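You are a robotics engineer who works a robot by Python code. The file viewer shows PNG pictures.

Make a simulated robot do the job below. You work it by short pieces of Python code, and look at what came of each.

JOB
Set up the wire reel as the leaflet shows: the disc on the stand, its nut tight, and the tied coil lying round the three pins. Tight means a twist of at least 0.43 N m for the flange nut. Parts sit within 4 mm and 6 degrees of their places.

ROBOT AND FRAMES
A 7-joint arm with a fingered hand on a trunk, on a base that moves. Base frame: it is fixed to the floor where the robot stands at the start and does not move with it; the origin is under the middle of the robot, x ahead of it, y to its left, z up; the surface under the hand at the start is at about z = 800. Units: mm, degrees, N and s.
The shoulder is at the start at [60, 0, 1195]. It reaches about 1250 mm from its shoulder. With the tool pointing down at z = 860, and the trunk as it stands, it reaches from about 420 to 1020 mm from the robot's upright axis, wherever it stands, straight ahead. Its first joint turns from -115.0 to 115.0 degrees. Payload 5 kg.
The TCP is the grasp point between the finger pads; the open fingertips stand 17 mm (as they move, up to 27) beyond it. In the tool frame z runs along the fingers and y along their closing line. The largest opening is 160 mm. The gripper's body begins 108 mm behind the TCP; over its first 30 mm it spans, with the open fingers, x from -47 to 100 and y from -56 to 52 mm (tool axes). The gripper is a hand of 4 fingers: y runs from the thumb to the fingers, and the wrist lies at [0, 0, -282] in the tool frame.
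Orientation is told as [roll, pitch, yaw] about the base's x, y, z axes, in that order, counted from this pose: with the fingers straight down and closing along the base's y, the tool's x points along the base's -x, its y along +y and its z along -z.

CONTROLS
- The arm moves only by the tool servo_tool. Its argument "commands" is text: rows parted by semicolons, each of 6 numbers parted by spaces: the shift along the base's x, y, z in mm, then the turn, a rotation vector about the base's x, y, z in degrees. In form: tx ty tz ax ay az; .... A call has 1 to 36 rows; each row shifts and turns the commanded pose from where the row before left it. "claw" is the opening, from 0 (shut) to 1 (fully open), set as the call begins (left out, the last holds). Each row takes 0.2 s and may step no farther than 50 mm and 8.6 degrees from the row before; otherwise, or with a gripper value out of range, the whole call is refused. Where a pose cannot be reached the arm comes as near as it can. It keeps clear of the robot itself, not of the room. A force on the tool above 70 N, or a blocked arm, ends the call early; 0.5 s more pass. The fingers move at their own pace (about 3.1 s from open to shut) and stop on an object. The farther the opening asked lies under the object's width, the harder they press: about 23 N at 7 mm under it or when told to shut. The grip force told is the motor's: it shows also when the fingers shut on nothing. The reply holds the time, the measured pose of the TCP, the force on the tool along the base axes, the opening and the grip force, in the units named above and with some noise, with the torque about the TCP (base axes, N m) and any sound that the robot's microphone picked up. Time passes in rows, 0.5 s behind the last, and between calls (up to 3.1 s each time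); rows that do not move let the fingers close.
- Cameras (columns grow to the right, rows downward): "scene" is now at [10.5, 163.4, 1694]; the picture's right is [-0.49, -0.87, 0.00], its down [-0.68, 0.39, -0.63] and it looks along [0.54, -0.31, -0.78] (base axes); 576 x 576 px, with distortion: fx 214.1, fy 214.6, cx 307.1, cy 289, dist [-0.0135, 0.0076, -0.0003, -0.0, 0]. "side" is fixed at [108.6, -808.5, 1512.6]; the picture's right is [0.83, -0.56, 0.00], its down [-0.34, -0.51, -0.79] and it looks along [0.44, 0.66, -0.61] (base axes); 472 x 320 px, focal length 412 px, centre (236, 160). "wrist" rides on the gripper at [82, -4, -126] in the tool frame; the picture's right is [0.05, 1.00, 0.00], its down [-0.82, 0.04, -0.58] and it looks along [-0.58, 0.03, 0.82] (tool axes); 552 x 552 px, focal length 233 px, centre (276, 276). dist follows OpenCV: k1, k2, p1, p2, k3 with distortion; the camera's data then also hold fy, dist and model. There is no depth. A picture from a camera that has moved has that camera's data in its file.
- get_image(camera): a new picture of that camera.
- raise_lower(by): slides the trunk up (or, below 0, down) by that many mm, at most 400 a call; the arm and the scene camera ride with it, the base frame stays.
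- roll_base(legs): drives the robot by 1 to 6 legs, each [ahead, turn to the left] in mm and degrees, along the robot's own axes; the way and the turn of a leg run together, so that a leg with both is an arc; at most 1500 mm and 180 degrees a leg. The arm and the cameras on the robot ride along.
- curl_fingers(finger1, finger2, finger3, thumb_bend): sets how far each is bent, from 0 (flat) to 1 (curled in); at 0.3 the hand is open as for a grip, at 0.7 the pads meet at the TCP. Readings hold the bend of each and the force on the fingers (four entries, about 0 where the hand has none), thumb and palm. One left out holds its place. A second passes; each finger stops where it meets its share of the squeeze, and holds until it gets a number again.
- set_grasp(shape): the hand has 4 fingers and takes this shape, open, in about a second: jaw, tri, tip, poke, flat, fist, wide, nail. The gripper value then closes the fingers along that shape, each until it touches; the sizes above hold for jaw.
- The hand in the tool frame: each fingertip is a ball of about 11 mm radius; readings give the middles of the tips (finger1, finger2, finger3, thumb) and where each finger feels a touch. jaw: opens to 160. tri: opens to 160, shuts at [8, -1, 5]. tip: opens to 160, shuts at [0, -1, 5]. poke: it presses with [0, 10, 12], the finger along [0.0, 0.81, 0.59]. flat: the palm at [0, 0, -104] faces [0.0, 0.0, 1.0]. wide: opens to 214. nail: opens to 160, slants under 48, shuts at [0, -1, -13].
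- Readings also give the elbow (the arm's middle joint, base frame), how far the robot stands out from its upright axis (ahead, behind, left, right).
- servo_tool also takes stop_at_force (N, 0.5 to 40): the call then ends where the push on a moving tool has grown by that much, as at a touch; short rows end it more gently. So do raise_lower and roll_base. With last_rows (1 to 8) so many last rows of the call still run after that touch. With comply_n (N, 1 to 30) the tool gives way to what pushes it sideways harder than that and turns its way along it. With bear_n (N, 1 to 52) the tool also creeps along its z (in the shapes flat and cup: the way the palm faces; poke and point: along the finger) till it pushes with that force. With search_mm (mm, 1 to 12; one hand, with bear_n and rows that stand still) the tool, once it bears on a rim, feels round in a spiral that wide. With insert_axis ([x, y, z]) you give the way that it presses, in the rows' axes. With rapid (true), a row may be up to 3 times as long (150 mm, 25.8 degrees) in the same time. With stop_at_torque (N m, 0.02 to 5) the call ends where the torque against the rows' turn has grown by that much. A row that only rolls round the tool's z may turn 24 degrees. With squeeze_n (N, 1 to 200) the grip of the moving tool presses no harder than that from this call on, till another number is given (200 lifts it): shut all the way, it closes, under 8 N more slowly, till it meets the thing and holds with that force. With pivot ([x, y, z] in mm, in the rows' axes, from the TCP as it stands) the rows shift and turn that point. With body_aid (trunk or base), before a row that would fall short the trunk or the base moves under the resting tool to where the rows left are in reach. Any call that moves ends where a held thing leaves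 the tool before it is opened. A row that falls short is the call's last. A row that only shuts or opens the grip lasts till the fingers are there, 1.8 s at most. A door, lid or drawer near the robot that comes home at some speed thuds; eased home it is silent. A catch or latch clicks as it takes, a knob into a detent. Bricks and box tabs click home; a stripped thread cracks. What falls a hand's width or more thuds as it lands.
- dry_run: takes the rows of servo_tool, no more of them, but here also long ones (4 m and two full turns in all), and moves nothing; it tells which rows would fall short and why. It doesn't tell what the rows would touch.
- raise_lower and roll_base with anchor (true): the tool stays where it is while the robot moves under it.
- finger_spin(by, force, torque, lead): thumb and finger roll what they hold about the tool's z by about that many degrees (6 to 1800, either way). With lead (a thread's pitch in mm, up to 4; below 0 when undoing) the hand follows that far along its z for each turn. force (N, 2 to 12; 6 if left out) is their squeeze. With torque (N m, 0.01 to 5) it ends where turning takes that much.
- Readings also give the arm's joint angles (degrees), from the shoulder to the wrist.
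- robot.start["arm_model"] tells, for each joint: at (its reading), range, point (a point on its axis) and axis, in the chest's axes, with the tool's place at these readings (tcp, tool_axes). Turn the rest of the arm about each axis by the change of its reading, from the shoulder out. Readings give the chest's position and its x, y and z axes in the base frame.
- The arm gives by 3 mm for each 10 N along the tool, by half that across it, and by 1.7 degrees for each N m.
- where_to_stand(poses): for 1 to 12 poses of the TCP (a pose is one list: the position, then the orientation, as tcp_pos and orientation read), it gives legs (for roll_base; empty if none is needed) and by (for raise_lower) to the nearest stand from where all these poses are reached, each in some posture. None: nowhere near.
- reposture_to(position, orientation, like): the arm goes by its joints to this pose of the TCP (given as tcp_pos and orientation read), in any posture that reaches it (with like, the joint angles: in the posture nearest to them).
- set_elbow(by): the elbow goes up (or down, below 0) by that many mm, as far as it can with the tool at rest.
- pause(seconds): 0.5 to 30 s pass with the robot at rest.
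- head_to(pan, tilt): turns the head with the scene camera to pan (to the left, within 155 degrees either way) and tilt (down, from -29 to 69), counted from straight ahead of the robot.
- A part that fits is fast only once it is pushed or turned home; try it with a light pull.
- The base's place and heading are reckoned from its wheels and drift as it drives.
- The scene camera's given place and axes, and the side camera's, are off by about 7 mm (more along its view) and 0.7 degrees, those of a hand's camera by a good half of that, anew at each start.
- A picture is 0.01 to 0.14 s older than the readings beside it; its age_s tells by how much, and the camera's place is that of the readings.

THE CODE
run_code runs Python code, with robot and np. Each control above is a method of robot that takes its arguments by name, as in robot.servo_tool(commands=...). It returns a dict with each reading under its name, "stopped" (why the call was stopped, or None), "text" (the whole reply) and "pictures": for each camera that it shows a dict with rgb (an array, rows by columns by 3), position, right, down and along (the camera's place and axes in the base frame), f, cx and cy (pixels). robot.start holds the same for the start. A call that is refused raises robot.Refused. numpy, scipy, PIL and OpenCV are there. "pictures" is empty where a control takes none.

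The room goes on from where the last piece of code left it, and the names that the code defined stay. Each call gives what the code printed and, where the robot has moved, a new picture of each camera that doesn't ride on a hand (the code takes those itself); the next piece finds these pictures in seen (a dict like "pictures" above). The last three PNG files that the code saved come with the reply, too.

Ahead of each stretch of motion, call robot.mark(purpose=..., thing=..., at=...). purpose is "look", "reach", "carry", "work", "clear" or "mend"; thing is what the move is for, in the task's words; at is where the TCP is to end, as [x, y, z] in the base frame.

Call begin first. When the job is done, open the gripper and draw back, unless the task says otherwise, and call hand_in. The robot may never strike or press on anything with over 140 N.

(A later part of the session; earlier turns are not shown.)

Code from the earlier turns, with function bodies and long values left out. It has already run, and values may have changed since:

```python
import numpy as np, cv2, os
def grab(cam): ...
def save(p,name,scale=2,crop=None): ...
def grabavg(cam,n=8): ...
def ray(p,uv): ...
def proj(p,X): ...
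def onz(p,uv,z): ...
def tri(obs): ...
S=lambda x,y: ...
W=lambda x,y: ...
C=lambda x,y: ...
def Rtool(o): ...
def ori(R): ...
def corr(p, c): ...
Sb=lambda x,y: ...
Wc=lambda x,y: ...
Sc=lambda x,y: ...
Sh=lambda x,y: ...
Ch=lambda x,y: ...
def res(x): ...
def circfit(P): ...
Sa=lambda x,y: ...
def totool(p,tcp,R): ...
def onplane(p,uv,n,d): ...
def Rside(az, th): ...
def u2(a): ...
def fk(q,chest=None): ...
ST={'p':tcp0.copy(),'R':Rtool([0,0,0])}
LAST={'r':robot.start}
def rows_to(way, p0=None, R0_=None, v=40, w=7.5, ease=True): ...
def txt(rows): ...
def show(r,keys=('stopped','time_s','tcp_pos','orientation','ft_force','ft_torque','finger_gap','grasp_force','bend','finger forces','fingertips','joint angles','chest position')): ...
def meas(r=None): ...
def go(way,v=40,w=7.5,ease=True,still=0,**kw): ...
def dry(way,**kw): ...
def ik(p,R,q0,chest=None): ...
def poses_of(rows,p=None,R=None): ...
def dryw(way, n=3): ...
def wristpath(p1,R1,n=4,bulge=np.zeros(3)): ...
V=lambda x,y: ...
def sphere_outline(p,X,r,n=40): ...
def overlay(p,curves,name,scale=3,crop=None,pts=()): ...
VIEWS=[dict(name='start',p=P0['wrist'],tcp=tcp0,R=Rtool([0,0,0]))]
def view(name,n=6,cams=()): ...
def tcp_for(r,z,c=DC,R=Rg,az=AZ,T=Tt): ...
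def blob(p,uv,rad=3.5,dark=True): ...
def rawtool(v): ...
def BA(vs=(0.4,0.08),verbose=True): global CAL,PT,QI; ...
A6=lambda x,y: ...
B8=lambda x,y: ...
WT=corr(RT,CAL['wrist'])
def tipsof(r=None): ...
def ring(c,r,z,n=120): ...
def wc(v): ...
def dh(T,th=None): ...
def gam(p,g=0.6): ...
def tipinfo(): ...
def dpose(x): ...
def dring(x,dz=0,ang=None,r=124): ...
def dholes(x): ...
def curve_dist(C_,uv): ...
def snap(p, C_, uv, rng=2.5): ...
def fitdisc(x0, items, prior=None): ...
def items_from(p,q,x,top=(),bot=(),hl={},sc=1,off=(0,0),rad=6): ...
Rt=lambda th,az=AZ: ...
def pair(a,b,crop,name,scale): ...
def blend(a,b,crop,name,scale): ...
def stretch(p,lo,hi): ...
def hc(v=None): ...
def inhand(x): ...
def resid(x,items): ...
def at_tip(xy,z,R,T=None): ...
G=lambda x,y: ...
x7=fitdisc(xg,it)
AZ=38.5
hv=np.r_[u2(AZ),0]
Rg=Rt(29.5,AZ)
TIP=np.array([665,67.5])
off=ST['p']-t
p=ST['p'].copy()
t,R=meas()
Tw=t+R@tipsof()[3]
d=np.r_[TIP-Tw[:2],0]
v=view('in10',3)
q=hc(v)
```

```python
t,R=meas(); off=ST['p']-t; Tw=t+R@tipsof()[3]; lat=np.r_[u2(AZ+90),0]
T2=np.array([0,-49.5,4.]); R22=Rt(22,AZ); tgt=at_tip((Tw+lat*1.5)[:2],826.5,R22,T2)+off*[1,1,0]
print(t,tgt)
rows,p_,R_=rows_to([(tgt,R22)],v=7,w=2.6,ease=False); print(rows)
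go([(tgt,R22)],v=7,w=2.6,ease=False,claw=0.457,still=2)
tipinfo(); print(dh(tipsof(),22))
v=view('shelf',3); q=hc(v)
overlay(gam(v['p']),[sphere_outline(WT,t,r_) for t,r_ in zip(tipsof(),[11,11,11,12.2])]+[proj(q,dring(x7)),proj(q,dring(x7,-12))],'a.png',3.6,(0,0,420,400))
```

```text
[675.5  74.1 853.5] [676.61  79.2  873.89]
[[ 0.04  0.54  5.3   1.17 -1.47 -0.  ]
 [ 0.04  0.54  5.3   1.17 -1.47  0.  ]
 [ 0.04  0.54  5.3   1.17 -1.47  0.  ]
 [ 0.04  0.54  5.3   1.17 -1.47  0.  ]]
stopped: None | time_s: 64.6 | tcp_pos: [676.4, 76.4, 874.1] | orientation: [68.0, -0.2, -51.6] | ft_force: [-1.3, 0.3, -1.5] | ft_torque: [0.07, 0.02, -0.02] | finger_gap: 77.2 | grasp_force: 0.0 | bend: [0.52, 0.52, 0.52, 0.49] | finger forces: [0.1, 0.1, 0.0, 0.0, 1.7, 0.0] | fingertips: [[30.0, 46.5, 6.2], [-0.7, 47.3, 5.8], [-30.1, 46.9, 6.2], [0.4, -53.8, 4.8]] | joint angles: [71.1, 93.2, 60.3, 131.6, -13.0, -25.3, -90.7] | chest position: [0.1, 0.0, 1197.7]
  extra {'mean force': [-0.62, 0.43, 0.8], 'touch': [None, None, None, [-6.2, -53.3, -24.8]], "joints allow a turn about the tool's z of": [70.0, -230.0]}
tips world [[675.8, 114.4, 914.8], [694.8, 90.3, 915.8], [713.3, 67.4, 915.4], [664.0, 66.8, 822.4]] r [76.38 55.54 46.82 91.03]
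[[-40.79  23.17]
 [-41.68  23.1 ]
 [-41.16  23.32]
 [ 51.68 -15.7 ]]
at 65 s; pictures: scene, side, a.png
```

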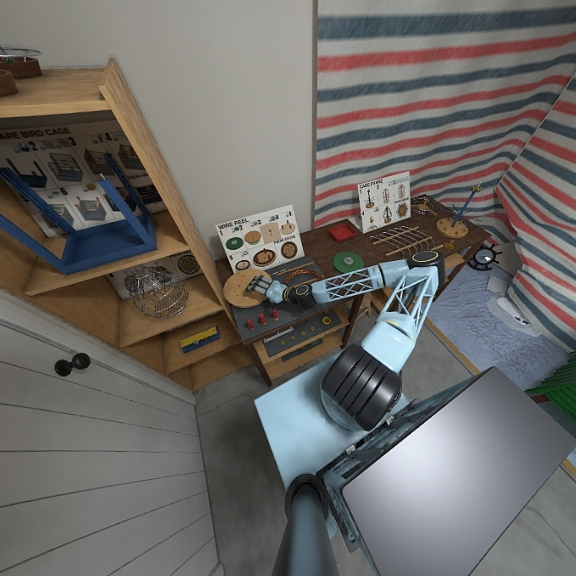

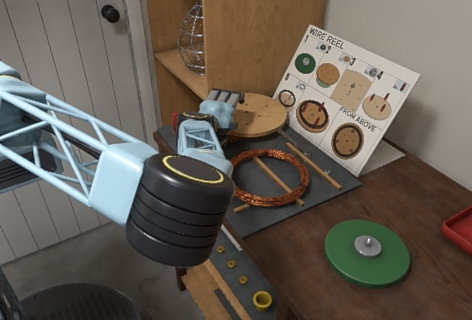

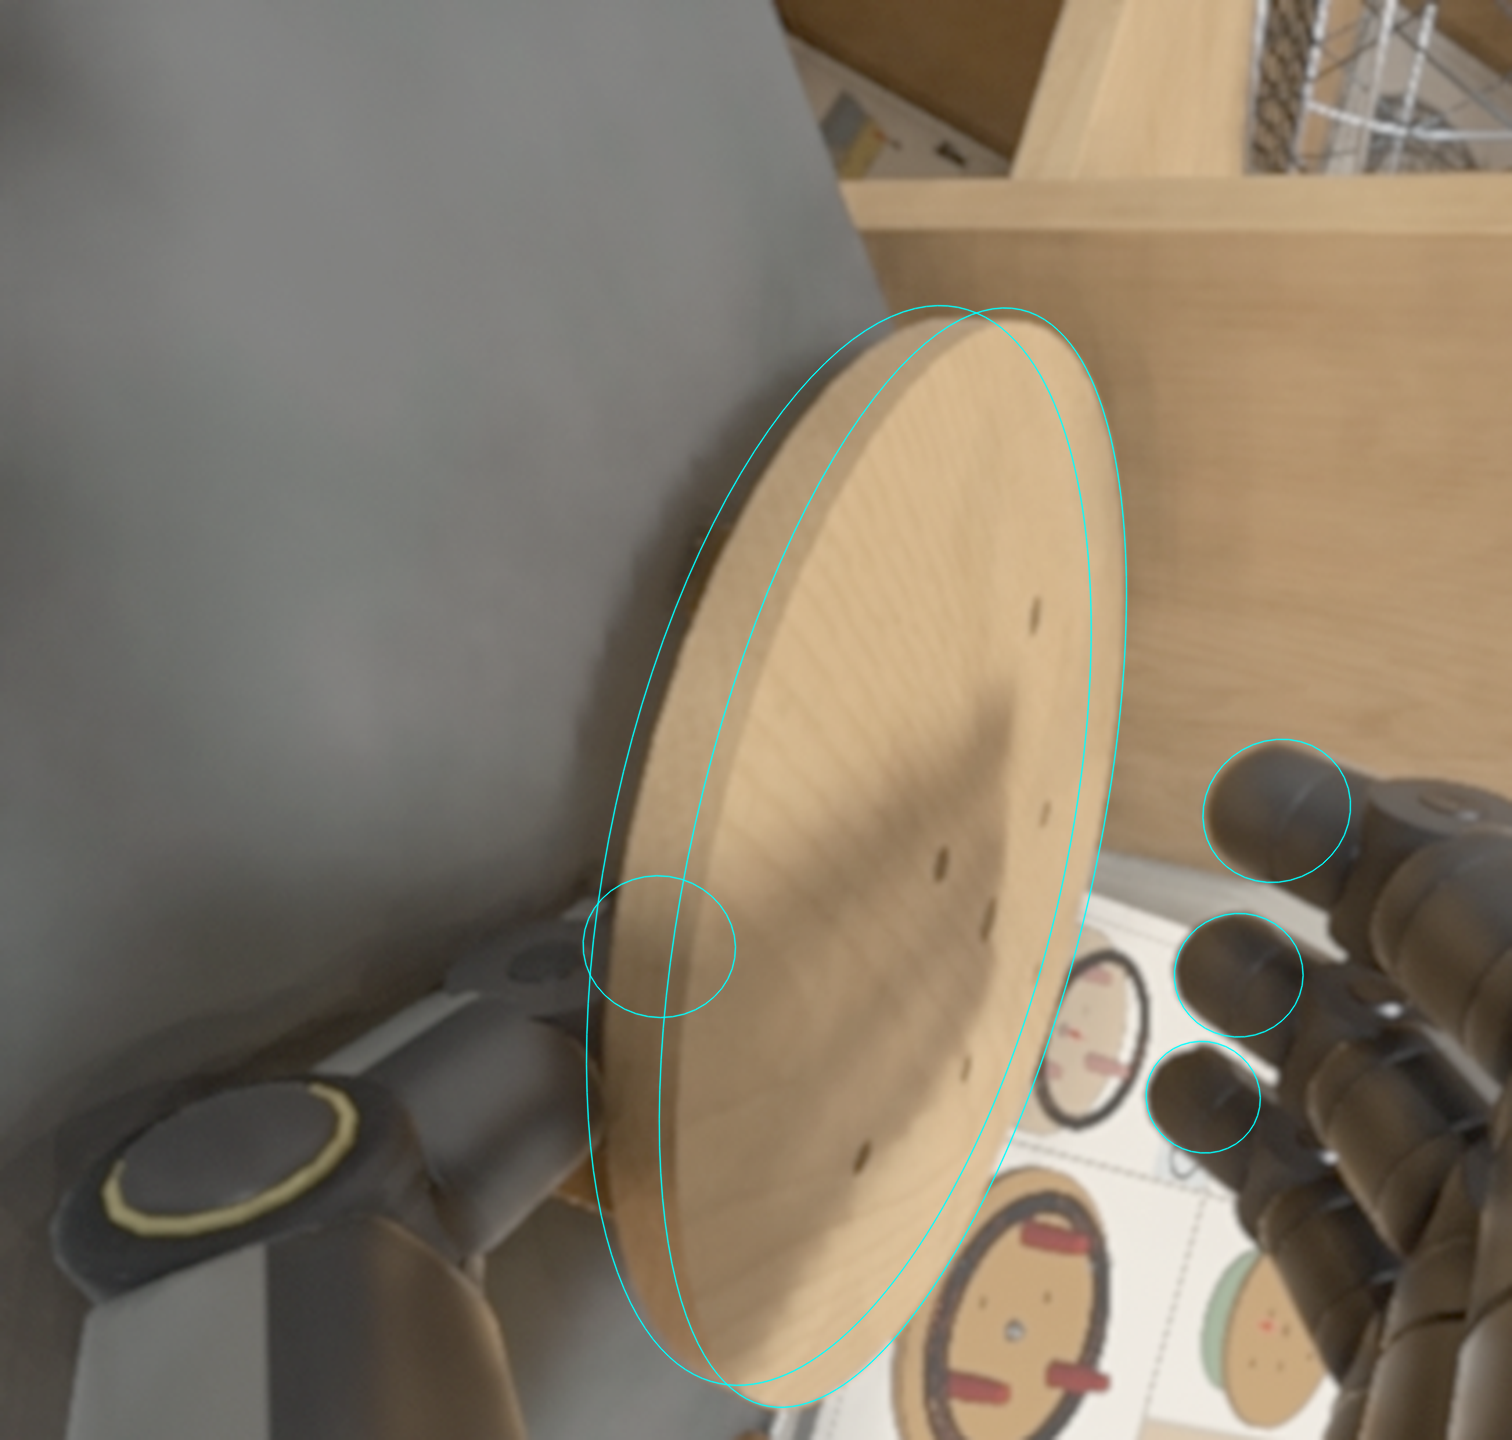

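```python
v=VIEWS[-1]; q=hc(v); xg=x7+[2,1,1,0,0,0]
it=items_from(v['p'],q,xg,top=[(1020,318),(1080,380),(1120,520),(1125,680),(1095,880),(1020,1110),(940,1290),(795,1408),(700,1300),(678,1100),(715,800),(800,550),(900,385)],bot=[(830,390),(720,570),(640,800),(603,1050)],hl=dict(o2=(1035,616),i1=(941,864),o1=(861,1157),ctr=(989,919),i3=(1045,814),i2=(965,1069)),sc=3.6,rad=6)
x8=fitdisc(xg,it); print(resid(x8,it)); inhand(x8)
FB=np.array([[0.72,6,5],[0.76,-2.5,-0.7],[0.8,-8.6,-10.6],[0.84,-14.6,-18],[0.885,-19.7,-26],[0.91,-22,-33],[0.935,-23.7,-37.1],[0.955,-23.6,-42]])
t,R=meas(); c,Rd=dpose(x8); Cw=R.T@(c-t); T=np.array([0,-50.5,4.3]); 
ac=(dh(Cw,22)-dh(T,22))[0,1]; lc=Cw[0]; print('centre from thumb tip: along',ac,'lateral',lc)
for th in (20,8):
    print('theta_rel',th)
    for b,y,z in FB:
        e=(dh(np.array([0,y,z]),th)-dh(T,th))[0]; a_=ac-(11*np.radians(20-th))
        print(b,'slack',round(-e[0]-35.2,1),'l',round(-e[1],1),'r',[round(np.hypot(a_-e[1],lc-xx),1) for xx in(30,0,-30)])
```

```text
disc [751.96  95.63 850.15  -0.15   1.06  -2.72] rms 4.03 sd [0.23 0.15 0.16 0.09 0.1  0.34]
[('top', 0.1), ('top', 0.3), ('top', 0.1), ('top', 0.3), ('top', 0.1), ('top', -0.2), ('top', 2.6), ('top', 0.1), ('top', -0.2), ('top', 0.1), ('top', -0.2), ('top', 0.1), ('top', -0.0), ('bot', 0.1), ('bot', 0.1), ('bot', -0.0), ('bot', 0.0), ('o2', [0.1, -0.8]), ('i1', [-0.0, -0.2]), ('o1', [-0.1, 0.5]), ('ctr', [0.6, -0.7]), ('i3', [0.2, 0.0]), ('i2', [6.3, 6.5])]
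tips in disc frame: r [79.52 58.58 48.96 92.08] z [ 63.27  64.55  64.41 -29.43]
droop 0.93 roll -0.54 centre in tool [-31.78   4.35  75.  ]
centre from thumb tip: along 86.09681323914447 lateral -31.779963957593072
theta_rel 20
0.72 slack 17.7 l -20.0 r [np.float64(90.5), np.float64(73.4), np.float64(66.1)]
0.76 slack 11.6 l -11.7 r [np.float64(96.7), np.float64(80.9), np.float64(74.4)]
0.8 slack 9.3 l -0.3 r [np.float64(105.7), np.float64(91.5), np.float64(85.8)]
0.84 slack 6.2 l 8.7 r [np.float64(113.1), np.float64(100.0), np.float64(94.8)]
0.885 slack 4.1 l 17.9 r [np.float64(121.0), np.float64(108.8), np.float64(104.1)]
0.91 slack 4.3 l 25.3 r [np.float64(127.4), np.float64(115.8), np.float64(111.4)]
0.935 slack 4.1 l 29.7 r [np.float64(131.3), np.float64(120.1), np.float64(115.8)]
0.955 slack 5.9 l 34.3 r [np.float64(135.3), np.float64(124.5), np.float64(120.4)]
theta_rel 8
0.72 slack 20.7 l -8.6 r [np.float64(97.4), np.float64(81.7), np.float64(75.3)]
0.76 slack 13.0 l -1.7 r [np.float64(102.7), np.float64(88.0), np.float64(82.1)]
0.8 slack 8.4 l 8.9 r [np.float64(111.4), np.float64(98.0), np.float64(92.7)]
0.84 slack 3.5 l 17.1 r [np.float64(118.3), np.float64(105.8), np.float64(100.9)]
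0.885 slack -0.5 l 25.7 r [np.float64(125.7), np.float64(114.0), np.float64(109.5)]
0.91 slack -1.8 l 33.0 r [np.float64(132.1), np.float64(121.0), np.float64(116.8)]
0.935 slack -2.9 l 37.3 r [np.float64(135.9), np.float64(125.2), np.float64(121.1)]
0.955 slack -2.1 l 42.1 r [np.float64(140.2), np.float64(129.8), np.float64(125.9)]
at 65 s; pictures: none, as the robot has not moved
```

```python
p=ST['p'].copy()
go([(p+hv*10.5+lat*0.8+[0,0,0.3],None)],v=3,stop_at_force=4)
v=view('shelf2',3); q=hc(v); DC=x8[:2].copy(); tipinfo()
overlay(gam(v['p']),[sphere_outline(WT,t,r_) for t,r_ in zip(tipsof(),[11,11,11,12.2])]+[proj(q,dring(x8)),proj(q,dring(x8,-12))],'a.png',3.6,(0,0,420,420))
```

```text
stopped: None | time_s: 66.1 | tcp_pos: [684.0, 84.9, 875.5] | orientation: [68.1, -0.2, -51.5] | ft_force: [-0.2, 0.2, -1.5] | ft_torque: [0.03, -0.03, 0.03] | finger_gap: 71.7 | grasp_force: 0.0 | bend: [0.52, 0.52, 0.52, 0.52] | finger forces: [0.1, 0.0, 0.1, 0.1, 1.0, 0.0] | fingertips: [[30.0, 46.5, 6.2], [-0.7, 47.3, 5.8], [-30.1, 46.9, 6.2], [0.4, -47.9, 4.2]] | joint angles: [69.6, 93.1, 60.7, 131.0, -12.5, -26.0, -90.3] | chest position: [0.1, -0.1, 1197.7]
  extra {'touch': [None, None, None, [-1.2, -42.0, -25.6]], "joints allow a turn about the tool's z of": [70.0, -240.0]}
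tips world [[683.3, 122.9, 916.2], [702.4, 98.8, 917.2], [720.8, 75.9, 916.8], [672.9, 76.4, 829.5]] r [73.86 49.7  36.84 81.35]
at 66 s; pictures: scene, side, a.png
```

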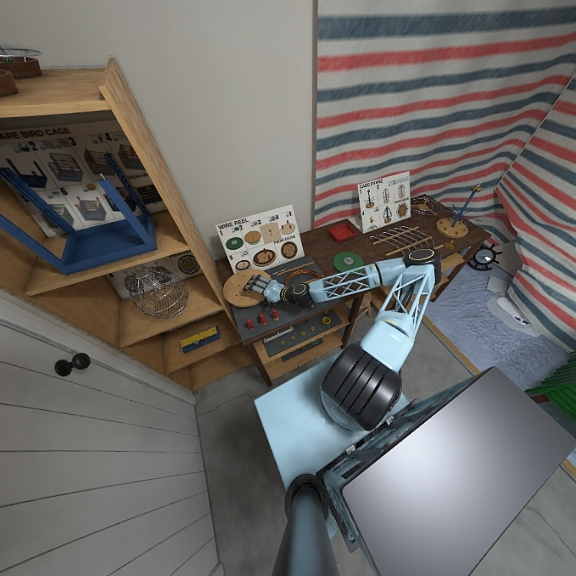

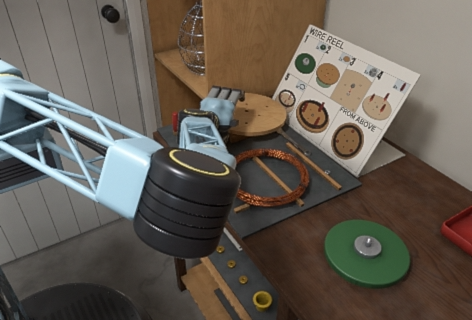

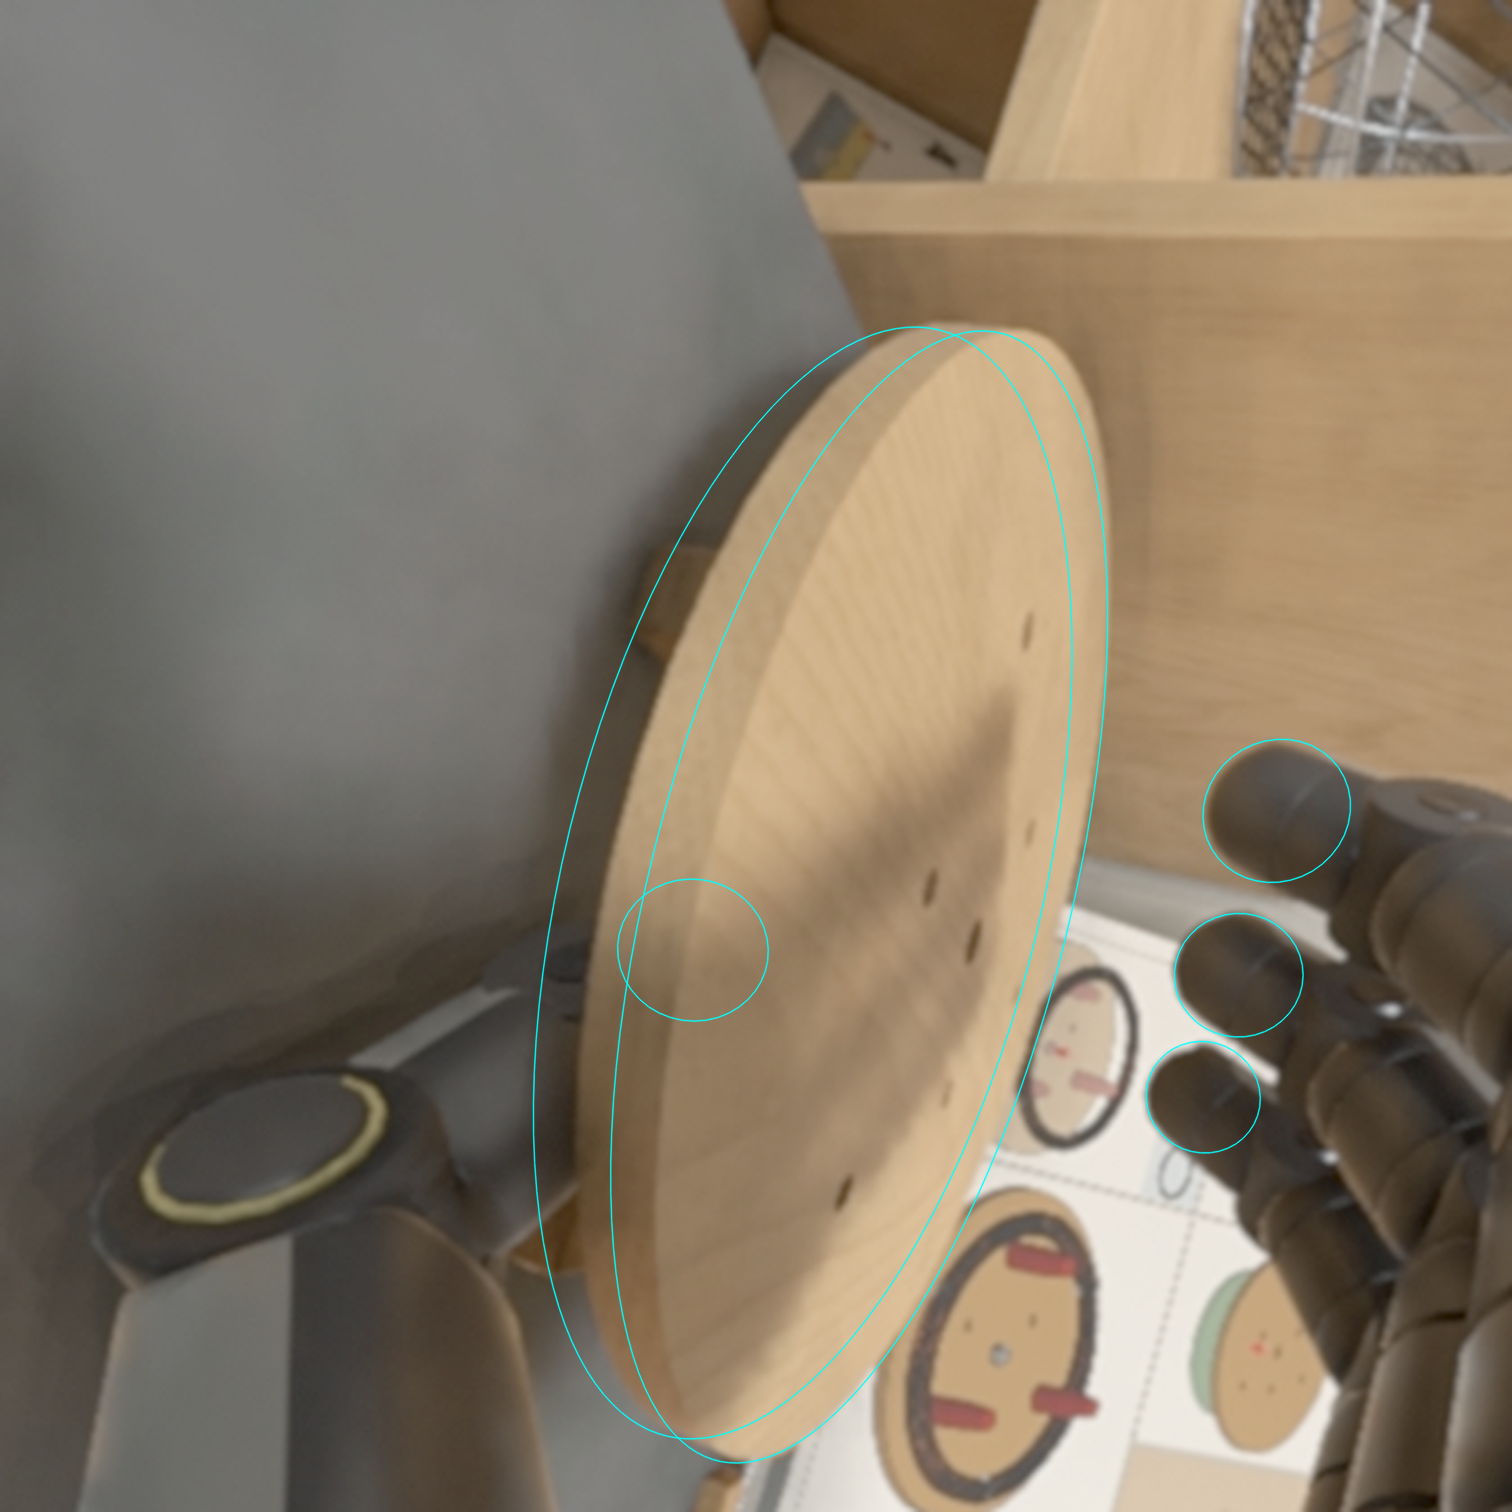

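```python
v=VIEWS[-1]; q=hc(v); xg=x8+[2,1,2,0,1,0]
it=items_from(v['p'],q,xg,top=[(1015,328),(1075,385),(1106,520),(1104,700),(1075,880),(745,1462),(672,1350),(658,1150),(695,880),(780,600),(890,400)],bot=[(820,375),(715,560),(625,810),(580,1080)],hl=dict(o2=(1027,631),i1=(930,888),o1=(843,1193),ctr=(973,942)),sc=3.6,rad=6)
x9=fitdisc(xg,it); inhand(x9)
t,R=meas(); c,Rd=dpose(x9); Cw=R.T@(c-t); T=tipsof()[3]; th_=22-2
ac=(dh(Cw,th_)-dh(T,th_))[0,1]; lc=Cw[0]; print('along',ac,'lateral',lc)
nums=[]
for xx in (30,0,-30):
    bs=np.arange(0.85,0.921,0.005); U=np.c_[0*bs,np.interp(bs,FB[:,0],FB[:,1]),np.interp(bs,FB[:,0],FB[:,2])]
    rr=np.hypot(ac-2-(dh(U,6)-dh(T,6))[:,1],lc-xx); ok=bs[rr<=118.5]; nums.append(float(ok.max()) if len(ok) else 0.85); print(xx,nums[-1],rr[np.argmin(abs(bs-nums[-1]))])
nums=[nums[0],min(nums[1],0.905),min(nums[2],0.905)]; print(nums)
if nums[0]>=0.86:
    robot.mark(purpose='reach',thing='disc',at=[float(a) for a in t+[-3,-2,4]])
    r=robot.curl_fingers(finger1=nums[0],finger2=nums[1],finger3=nums[2]); show(r); LAST['r']=r
    Kk=np.array([0,-42,-25.6]); Kw=ST['p']+ST['R']@Kk; R15=Rt(15,AZ)
    go([(Kw-R15@Kk,R15)],v=2,w=1.2,still=3)
    v=view('curl',3); save(gam(v['p']),'a.png',3.6,(0,0,420,420))
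```

```text
disc [752.95  97.1  851.56  -0.02   3.21  -3.85] rms 1.17 sd [0.23 0.16 0.19 0.12 0.12 0.47]
tips in disc frame: r [77.55 54.21 41.53 81.35] z [ 60.68  62.74  63.35 -26.52]
droop 2.52 roll -1.98 centre in tool [-33.3    0.64  66.09]
along 74.7579476085047 lateral -33.29517411877941
30 0.885 118.21702241531345
0 0.92 113.73173319275266
-30 0.92 108.79888183203315
[0.885, 0.905, 0.905]
stopped: None | time_s: 67.4 | tcp_pos: [684.5, 85.3, 874.8] | orientation: [68.1, -0.3, -51.5] | ft_force: [-0.5, 0.6, -1.7] | ft_torque: [0.01, -0.01, -0.01] | finger_gap: 51.1 | grasp_force: 0.7 | bend: [0.73, 0.73, 0.73, 0.51] | finger forces: [0.0, 0.1, 0.0, 0.0, 1.1, 0.1] | fingertips: [[30.7, 9.4, -3.1], [-0.6, 9.2, -2.7], [-29.9, 9.1, -2.8], [-0.4, -49.7, 2.5]] | joint angles: [69.6, 93.2, 60.7, 130.9, -12.6, -26.0, -90.3] | chest position: [0.1, 0.0, 1197.7]
  extra {'mean force': [-0.07, 0.31, -0.91], 'touch': [None, None, None, [-1.1, -43.4, -24.7]]}
stopped: None | time_s: 69.8 | tcp_pos: [680.4, 82.1, 881.3] | orientation: [74.7, -0.1, -51.6] | ft_force: [0.5, -1.6, 4.1] | ft_torque: [-0.14, 0.14, 0.05] | finger_gap: 36.8 | grasp_force: 5.2 | bend: [0.87, 0.89, 0.9, 0.37] | finger forces: [0.0, 1.7, 0.1, 0.1, 8.8, 0.0] | fingertips: [[30.4, -16.5, -24.7], [0.2, -19.9, -30.3], [-29.2, -20.8, -30.4], [-0.2, -47.9, 3.5]] | joint angles: [74.7, 100.9, 61.4, 130.4, -20.4, -22.7, -91.2] | chest position: [-0.1, -0.1, 1197.7]
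  extra {'mean force': [0.84, -1.32, 4.14], 'touch': [None, [6.0, -30.8, -23.9], None, [-0.2, -77.3, -9.8]], "joints allow a turn about the tool's z of": [40.0, -210.0]}
at 70 s; pictures: scene, side, a.png
```

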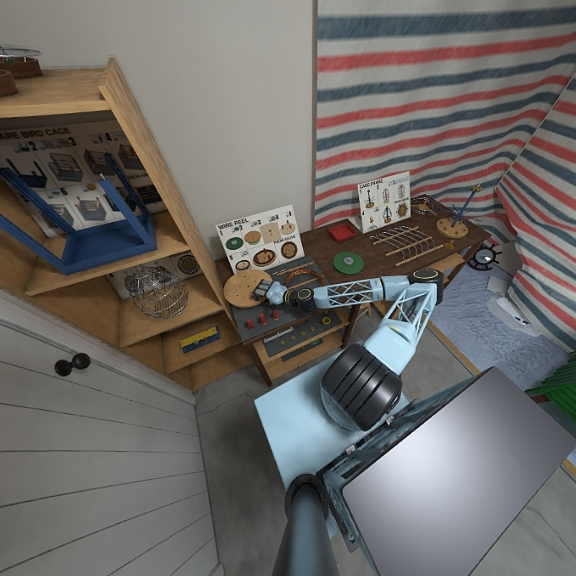

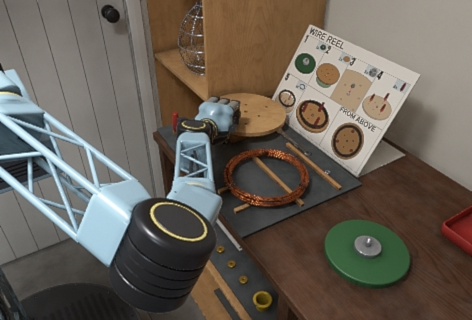

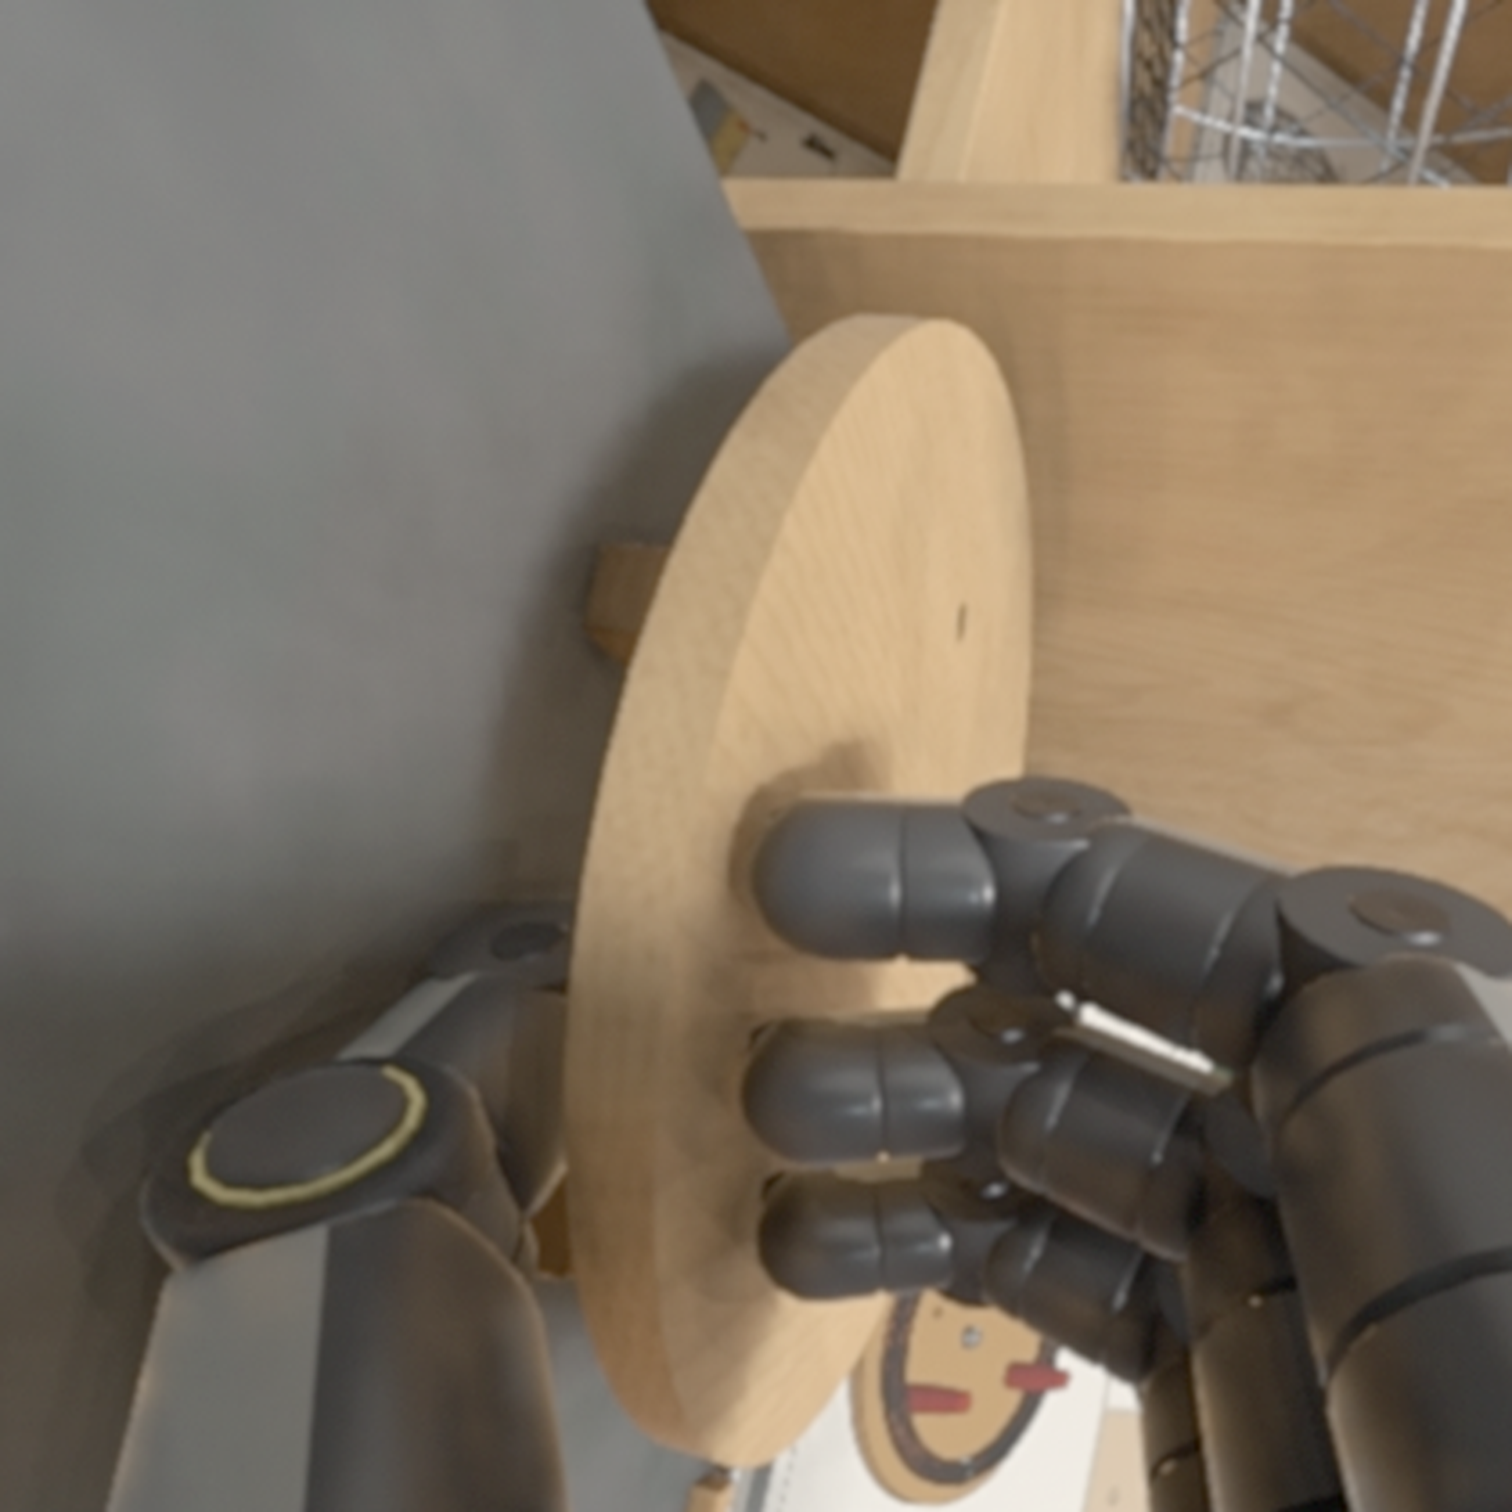

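```python
robot.mark(purpose='carry',thing='disc',at=[590,-470,880])
p=ST['p'].copy()
go([(p+[0,0,7],None),(p-hv*5+[0,0,18],None)],v=3.5,still=2)
v=view('lift',3); save(gam(v['p']),'a.png',3.6,(0,0,420,420))
```

```text
stopped: None | time_s: 71.7 | tcp_pos: [675.1, 79.5, 897.2] | orientation: [75.1, -0.2, -51.8] | ft_force: [0.6, 0.7, -2.3] | ft_torque: [0.07, 0.03, -0.05] | finger_gap: 39.5 | grasp_force: 2.8 | bend: [0.89, 0.89, 0.9, 0.37] | finger forces: [1.7, 0.0, 0.0, 0.1, 3.7, 0.0] | fingertips: [[30.1, -20.9, -28.3], [-0.7, -21.3, -29.1], [-29.2, -20.8, -30.4], [-0.5, -51.9, 4.5]] | joint angles: [75.3, 99.5, 62.1, 132.0, -20.0, -23.4, -90.6] | chest position: [0.2, 0.0, 1197.7]
  extra {'mean force': [0.78, 0.29, -1.82], 'touch': [[36.1, -31.3, -22.1], None, None, [-0.5, -40.7, 2.4]], "joints allow a turn about the tool's z of": [50.0, -210.0]}
at 72 s; pictures: scene, side, a.png
```

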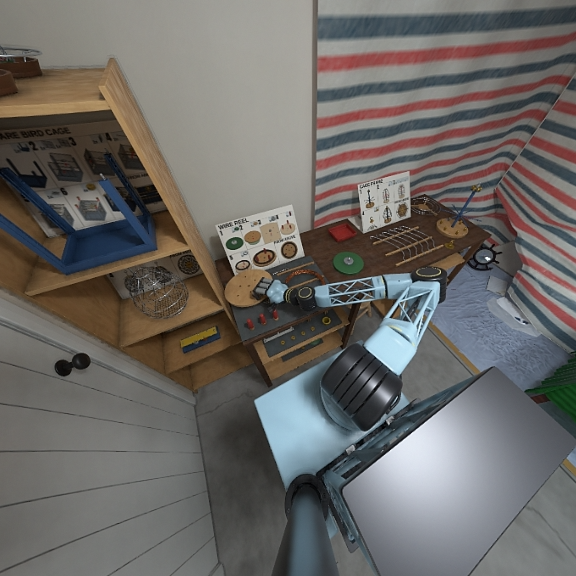

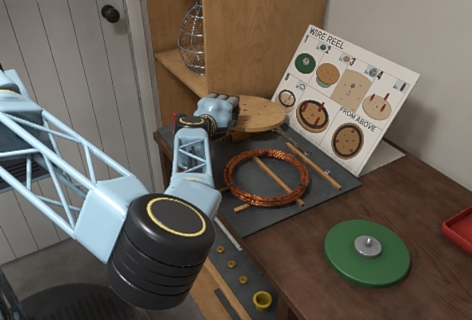

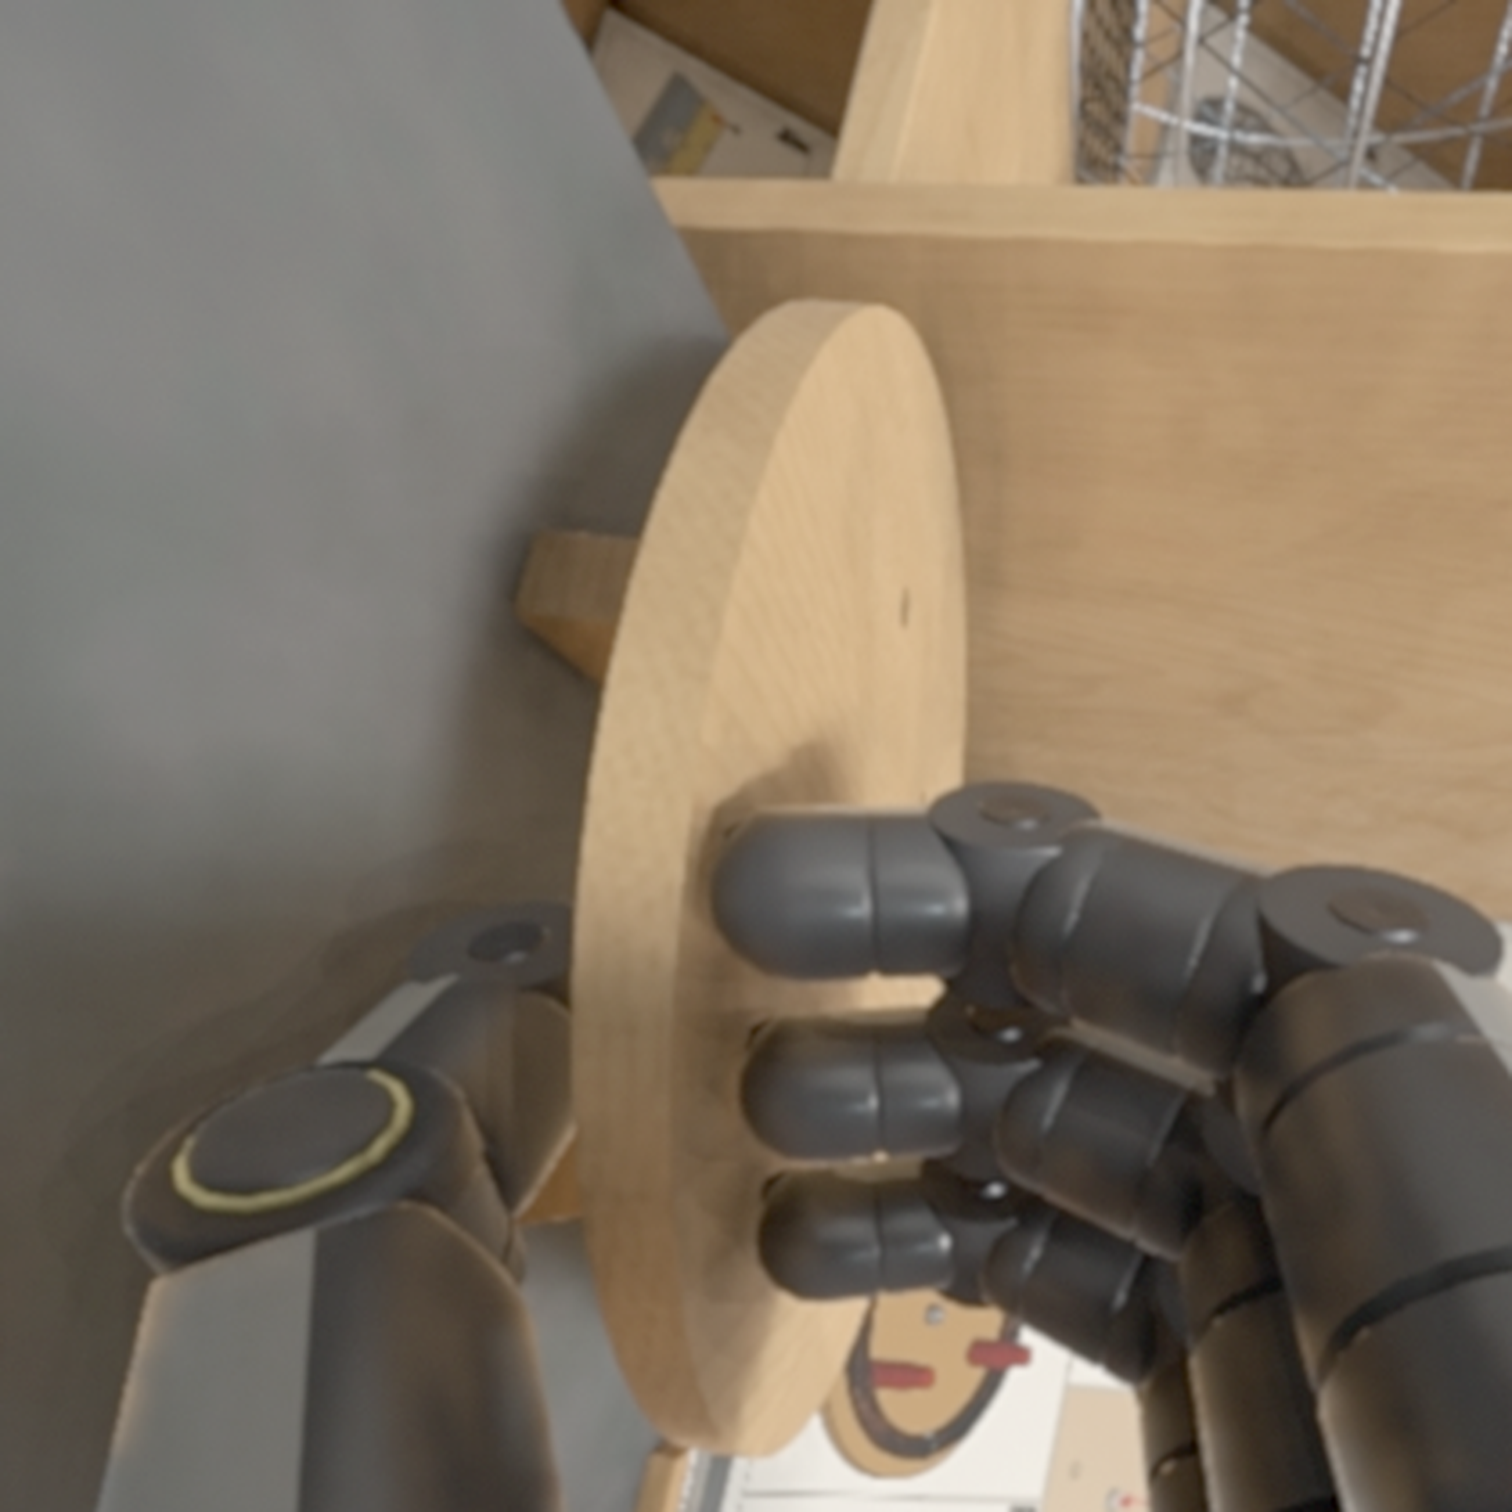

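```python
r=robot.curl_fingers(thumb_bend=0.48); show(r); LAST['r']=r
r=robot.pause(seconds=0.6); show(r); LAST['r']=r
v=view('clamp',3); save(gam(v['p']),'a.png',3.6,(0,0,420,420))
```

```text
stopped: None | time_s: 73.0 | tcp_pos: [675.0, 79.6, 897.3] | orientation: [75.2, -0.3, -51.6] | ft_force: [-0.3, -0.8, -1.4] | ft_torque: [0.0, -0.02, 0.03] | finger_gap: 45.0 | grasp_force: 1.0 | bend: [0.88, 0.9, 0.9, 0.38] | finger forces: [0.0, 0.1, 0.1, 0.0, 1.5, 0.1] | fingertips: [[29.1, -19.3, -26.1], [0.0, -21.2, -31.1], [-29.2, -20.8, -30.4], [0.3, -65.0, 0.0]] | joint angles: [75.3, 99.6, 62.1, 131.9, -20.1, -23.3, -90.6] | chest position: [0.2, 0.0, 1197.7]
  extra {'mean force': [0.28, 0.27, -1.58], 'touch': [None, None, None, [-0.8, -53.6, -2.9]]}
stopped: None | time_s: 73.6 | tcp_pos: [675.0, 79.6, 897.4] | orientation: [75.3, -0.3, -51.6] | ft_force: [0.7, 0.2, -1.5] | ft_torque: [0.01, -0.08, -0.02] | finger_gap: 47.9 | grasp_force: 0.2 | bend: [0.88, 0.9, 0.9, 0.39] | finger forces: [0.0, 0.0, 0.1, 0.0, 1.2, 0.0] | fingertips: [[29.1, -19.3, -26.1], [0.0, -21.2, -31.1], [-29.2, -20.8, -30.4], [0.0, -69.5, -3.2]] | joint angles: [75.3, 99.6, 62.1, 131.9, -20.2, -23.2, -90.6] | chest position: [0.2, 0.0, 1197.7]
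  extra {'mean force': [0.44, 0.04, -1.22], 'touch': [None, None, None, [0.8, -58.3, -5.2]]}
at 74 s; pictures: scene, side, a.png
```

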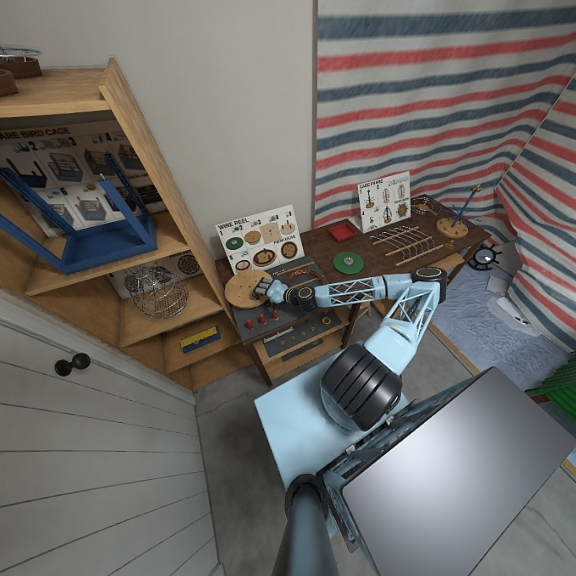

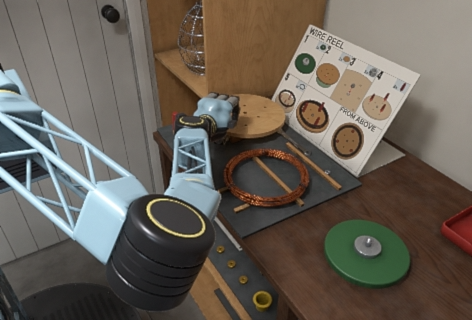

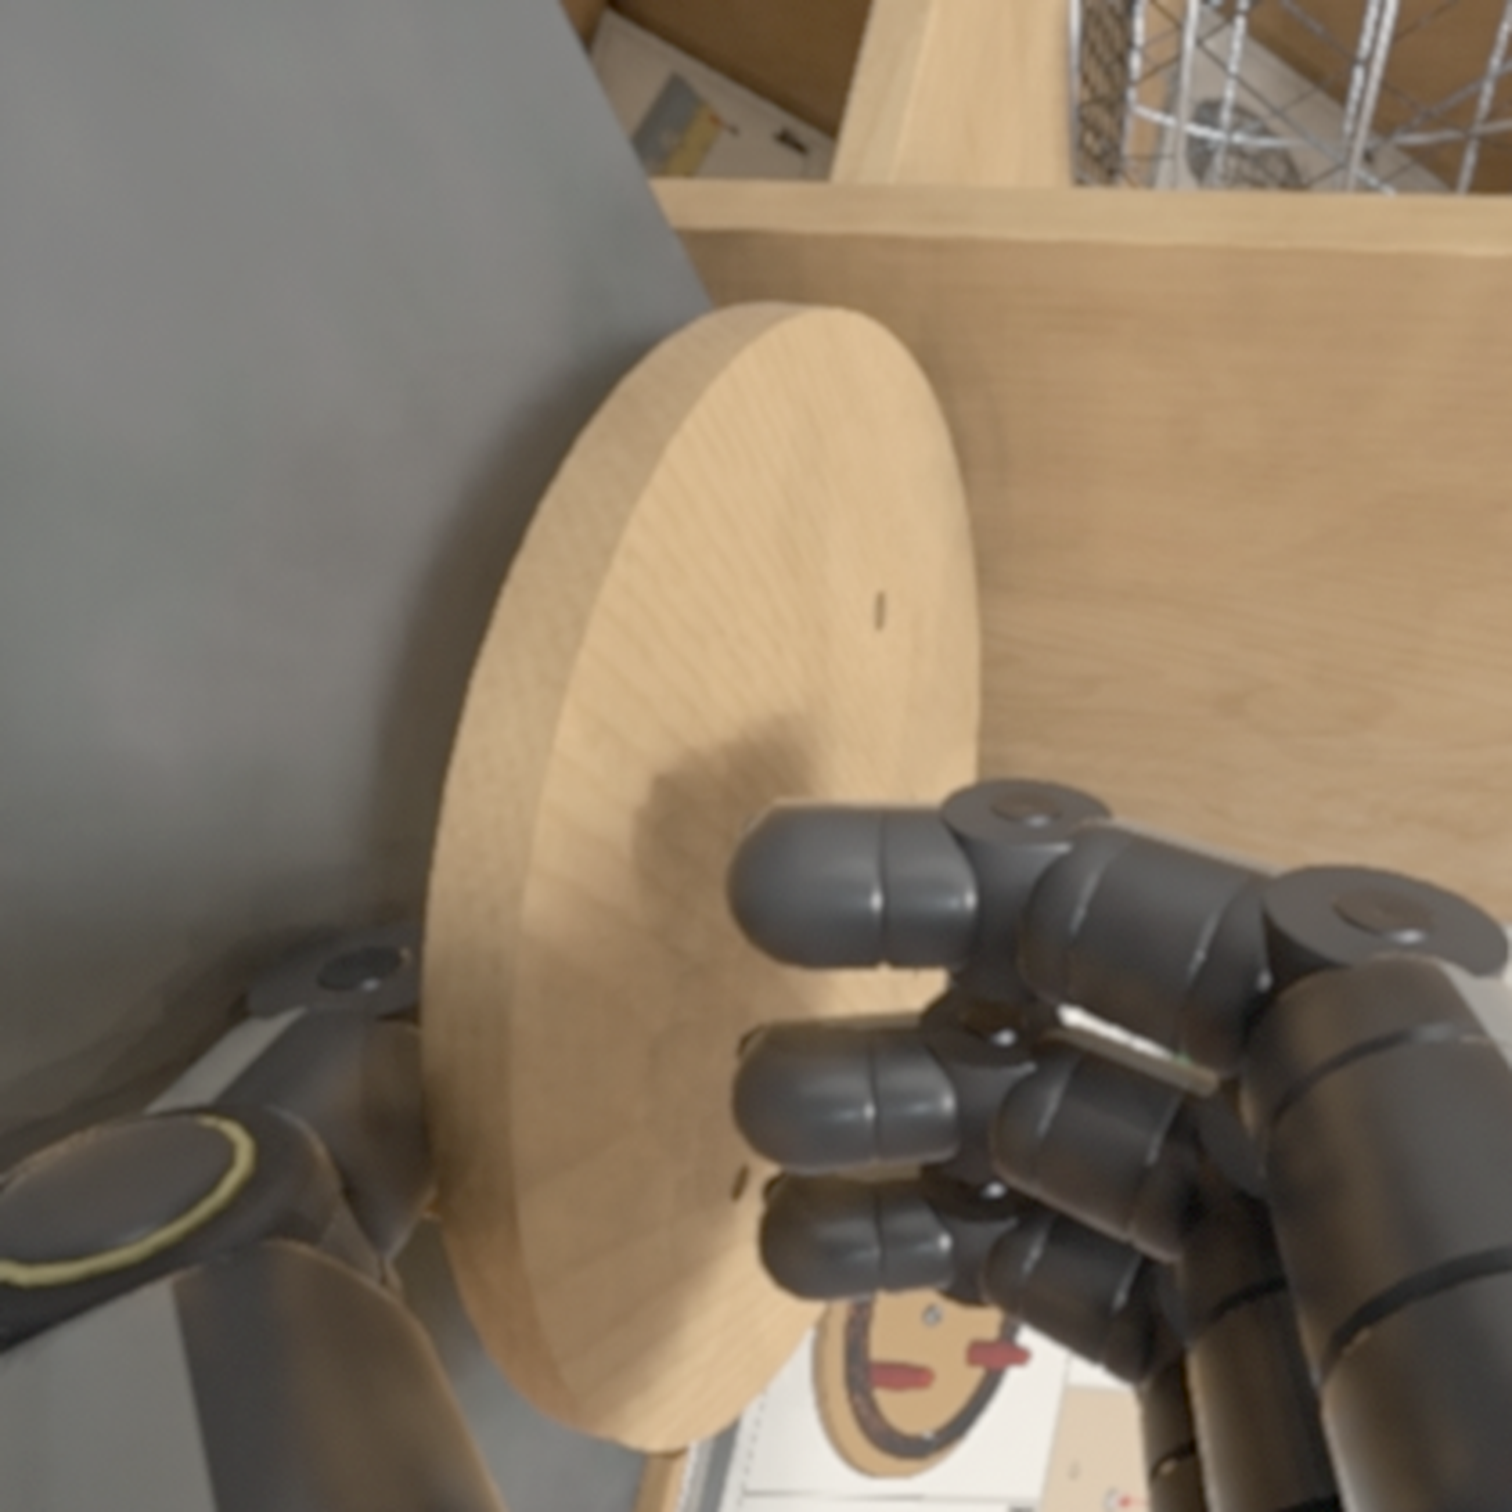

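```python
for i in range(3):
    r=robot.pause(seconds=0.5); LAST['r']=r; print(r['time_s'],r['bend'],r['finger forces'],r['fingertips'][3],r.get('touch'))
v=view('clamp2',3); save(gam(v['p']),'a.png',3.6,(0,0,420,420))
```

```text
74.1 [0.88, 0.9, 0.9, 0.41] [0.0, 0.0, 0.1, 0.0, 4.2, 0.0] [-0.2, -71.9, -4.6] [None, None, None, [0.5, -96.5, -22.9]]
74.6 [0.88, 0.9, 0.9, 0.41] [0.1, 0.0, 0.1, 0.0, 4.8, 0.1] [-0.5, -71.8, -5.7] [None, None, None, [-0.4, -97.1, -21.7]]
75.1 [0.88, 0.9, 0.9, 0.41] [0.0, 0.0, 0.1, 0.1, 4.8, 0.0] [-0.5, -71.8, -5.7] [None, None, None, [-0.1, -96.7, -22.1]]
at 75 s; pictures: scene, side, a.png
```

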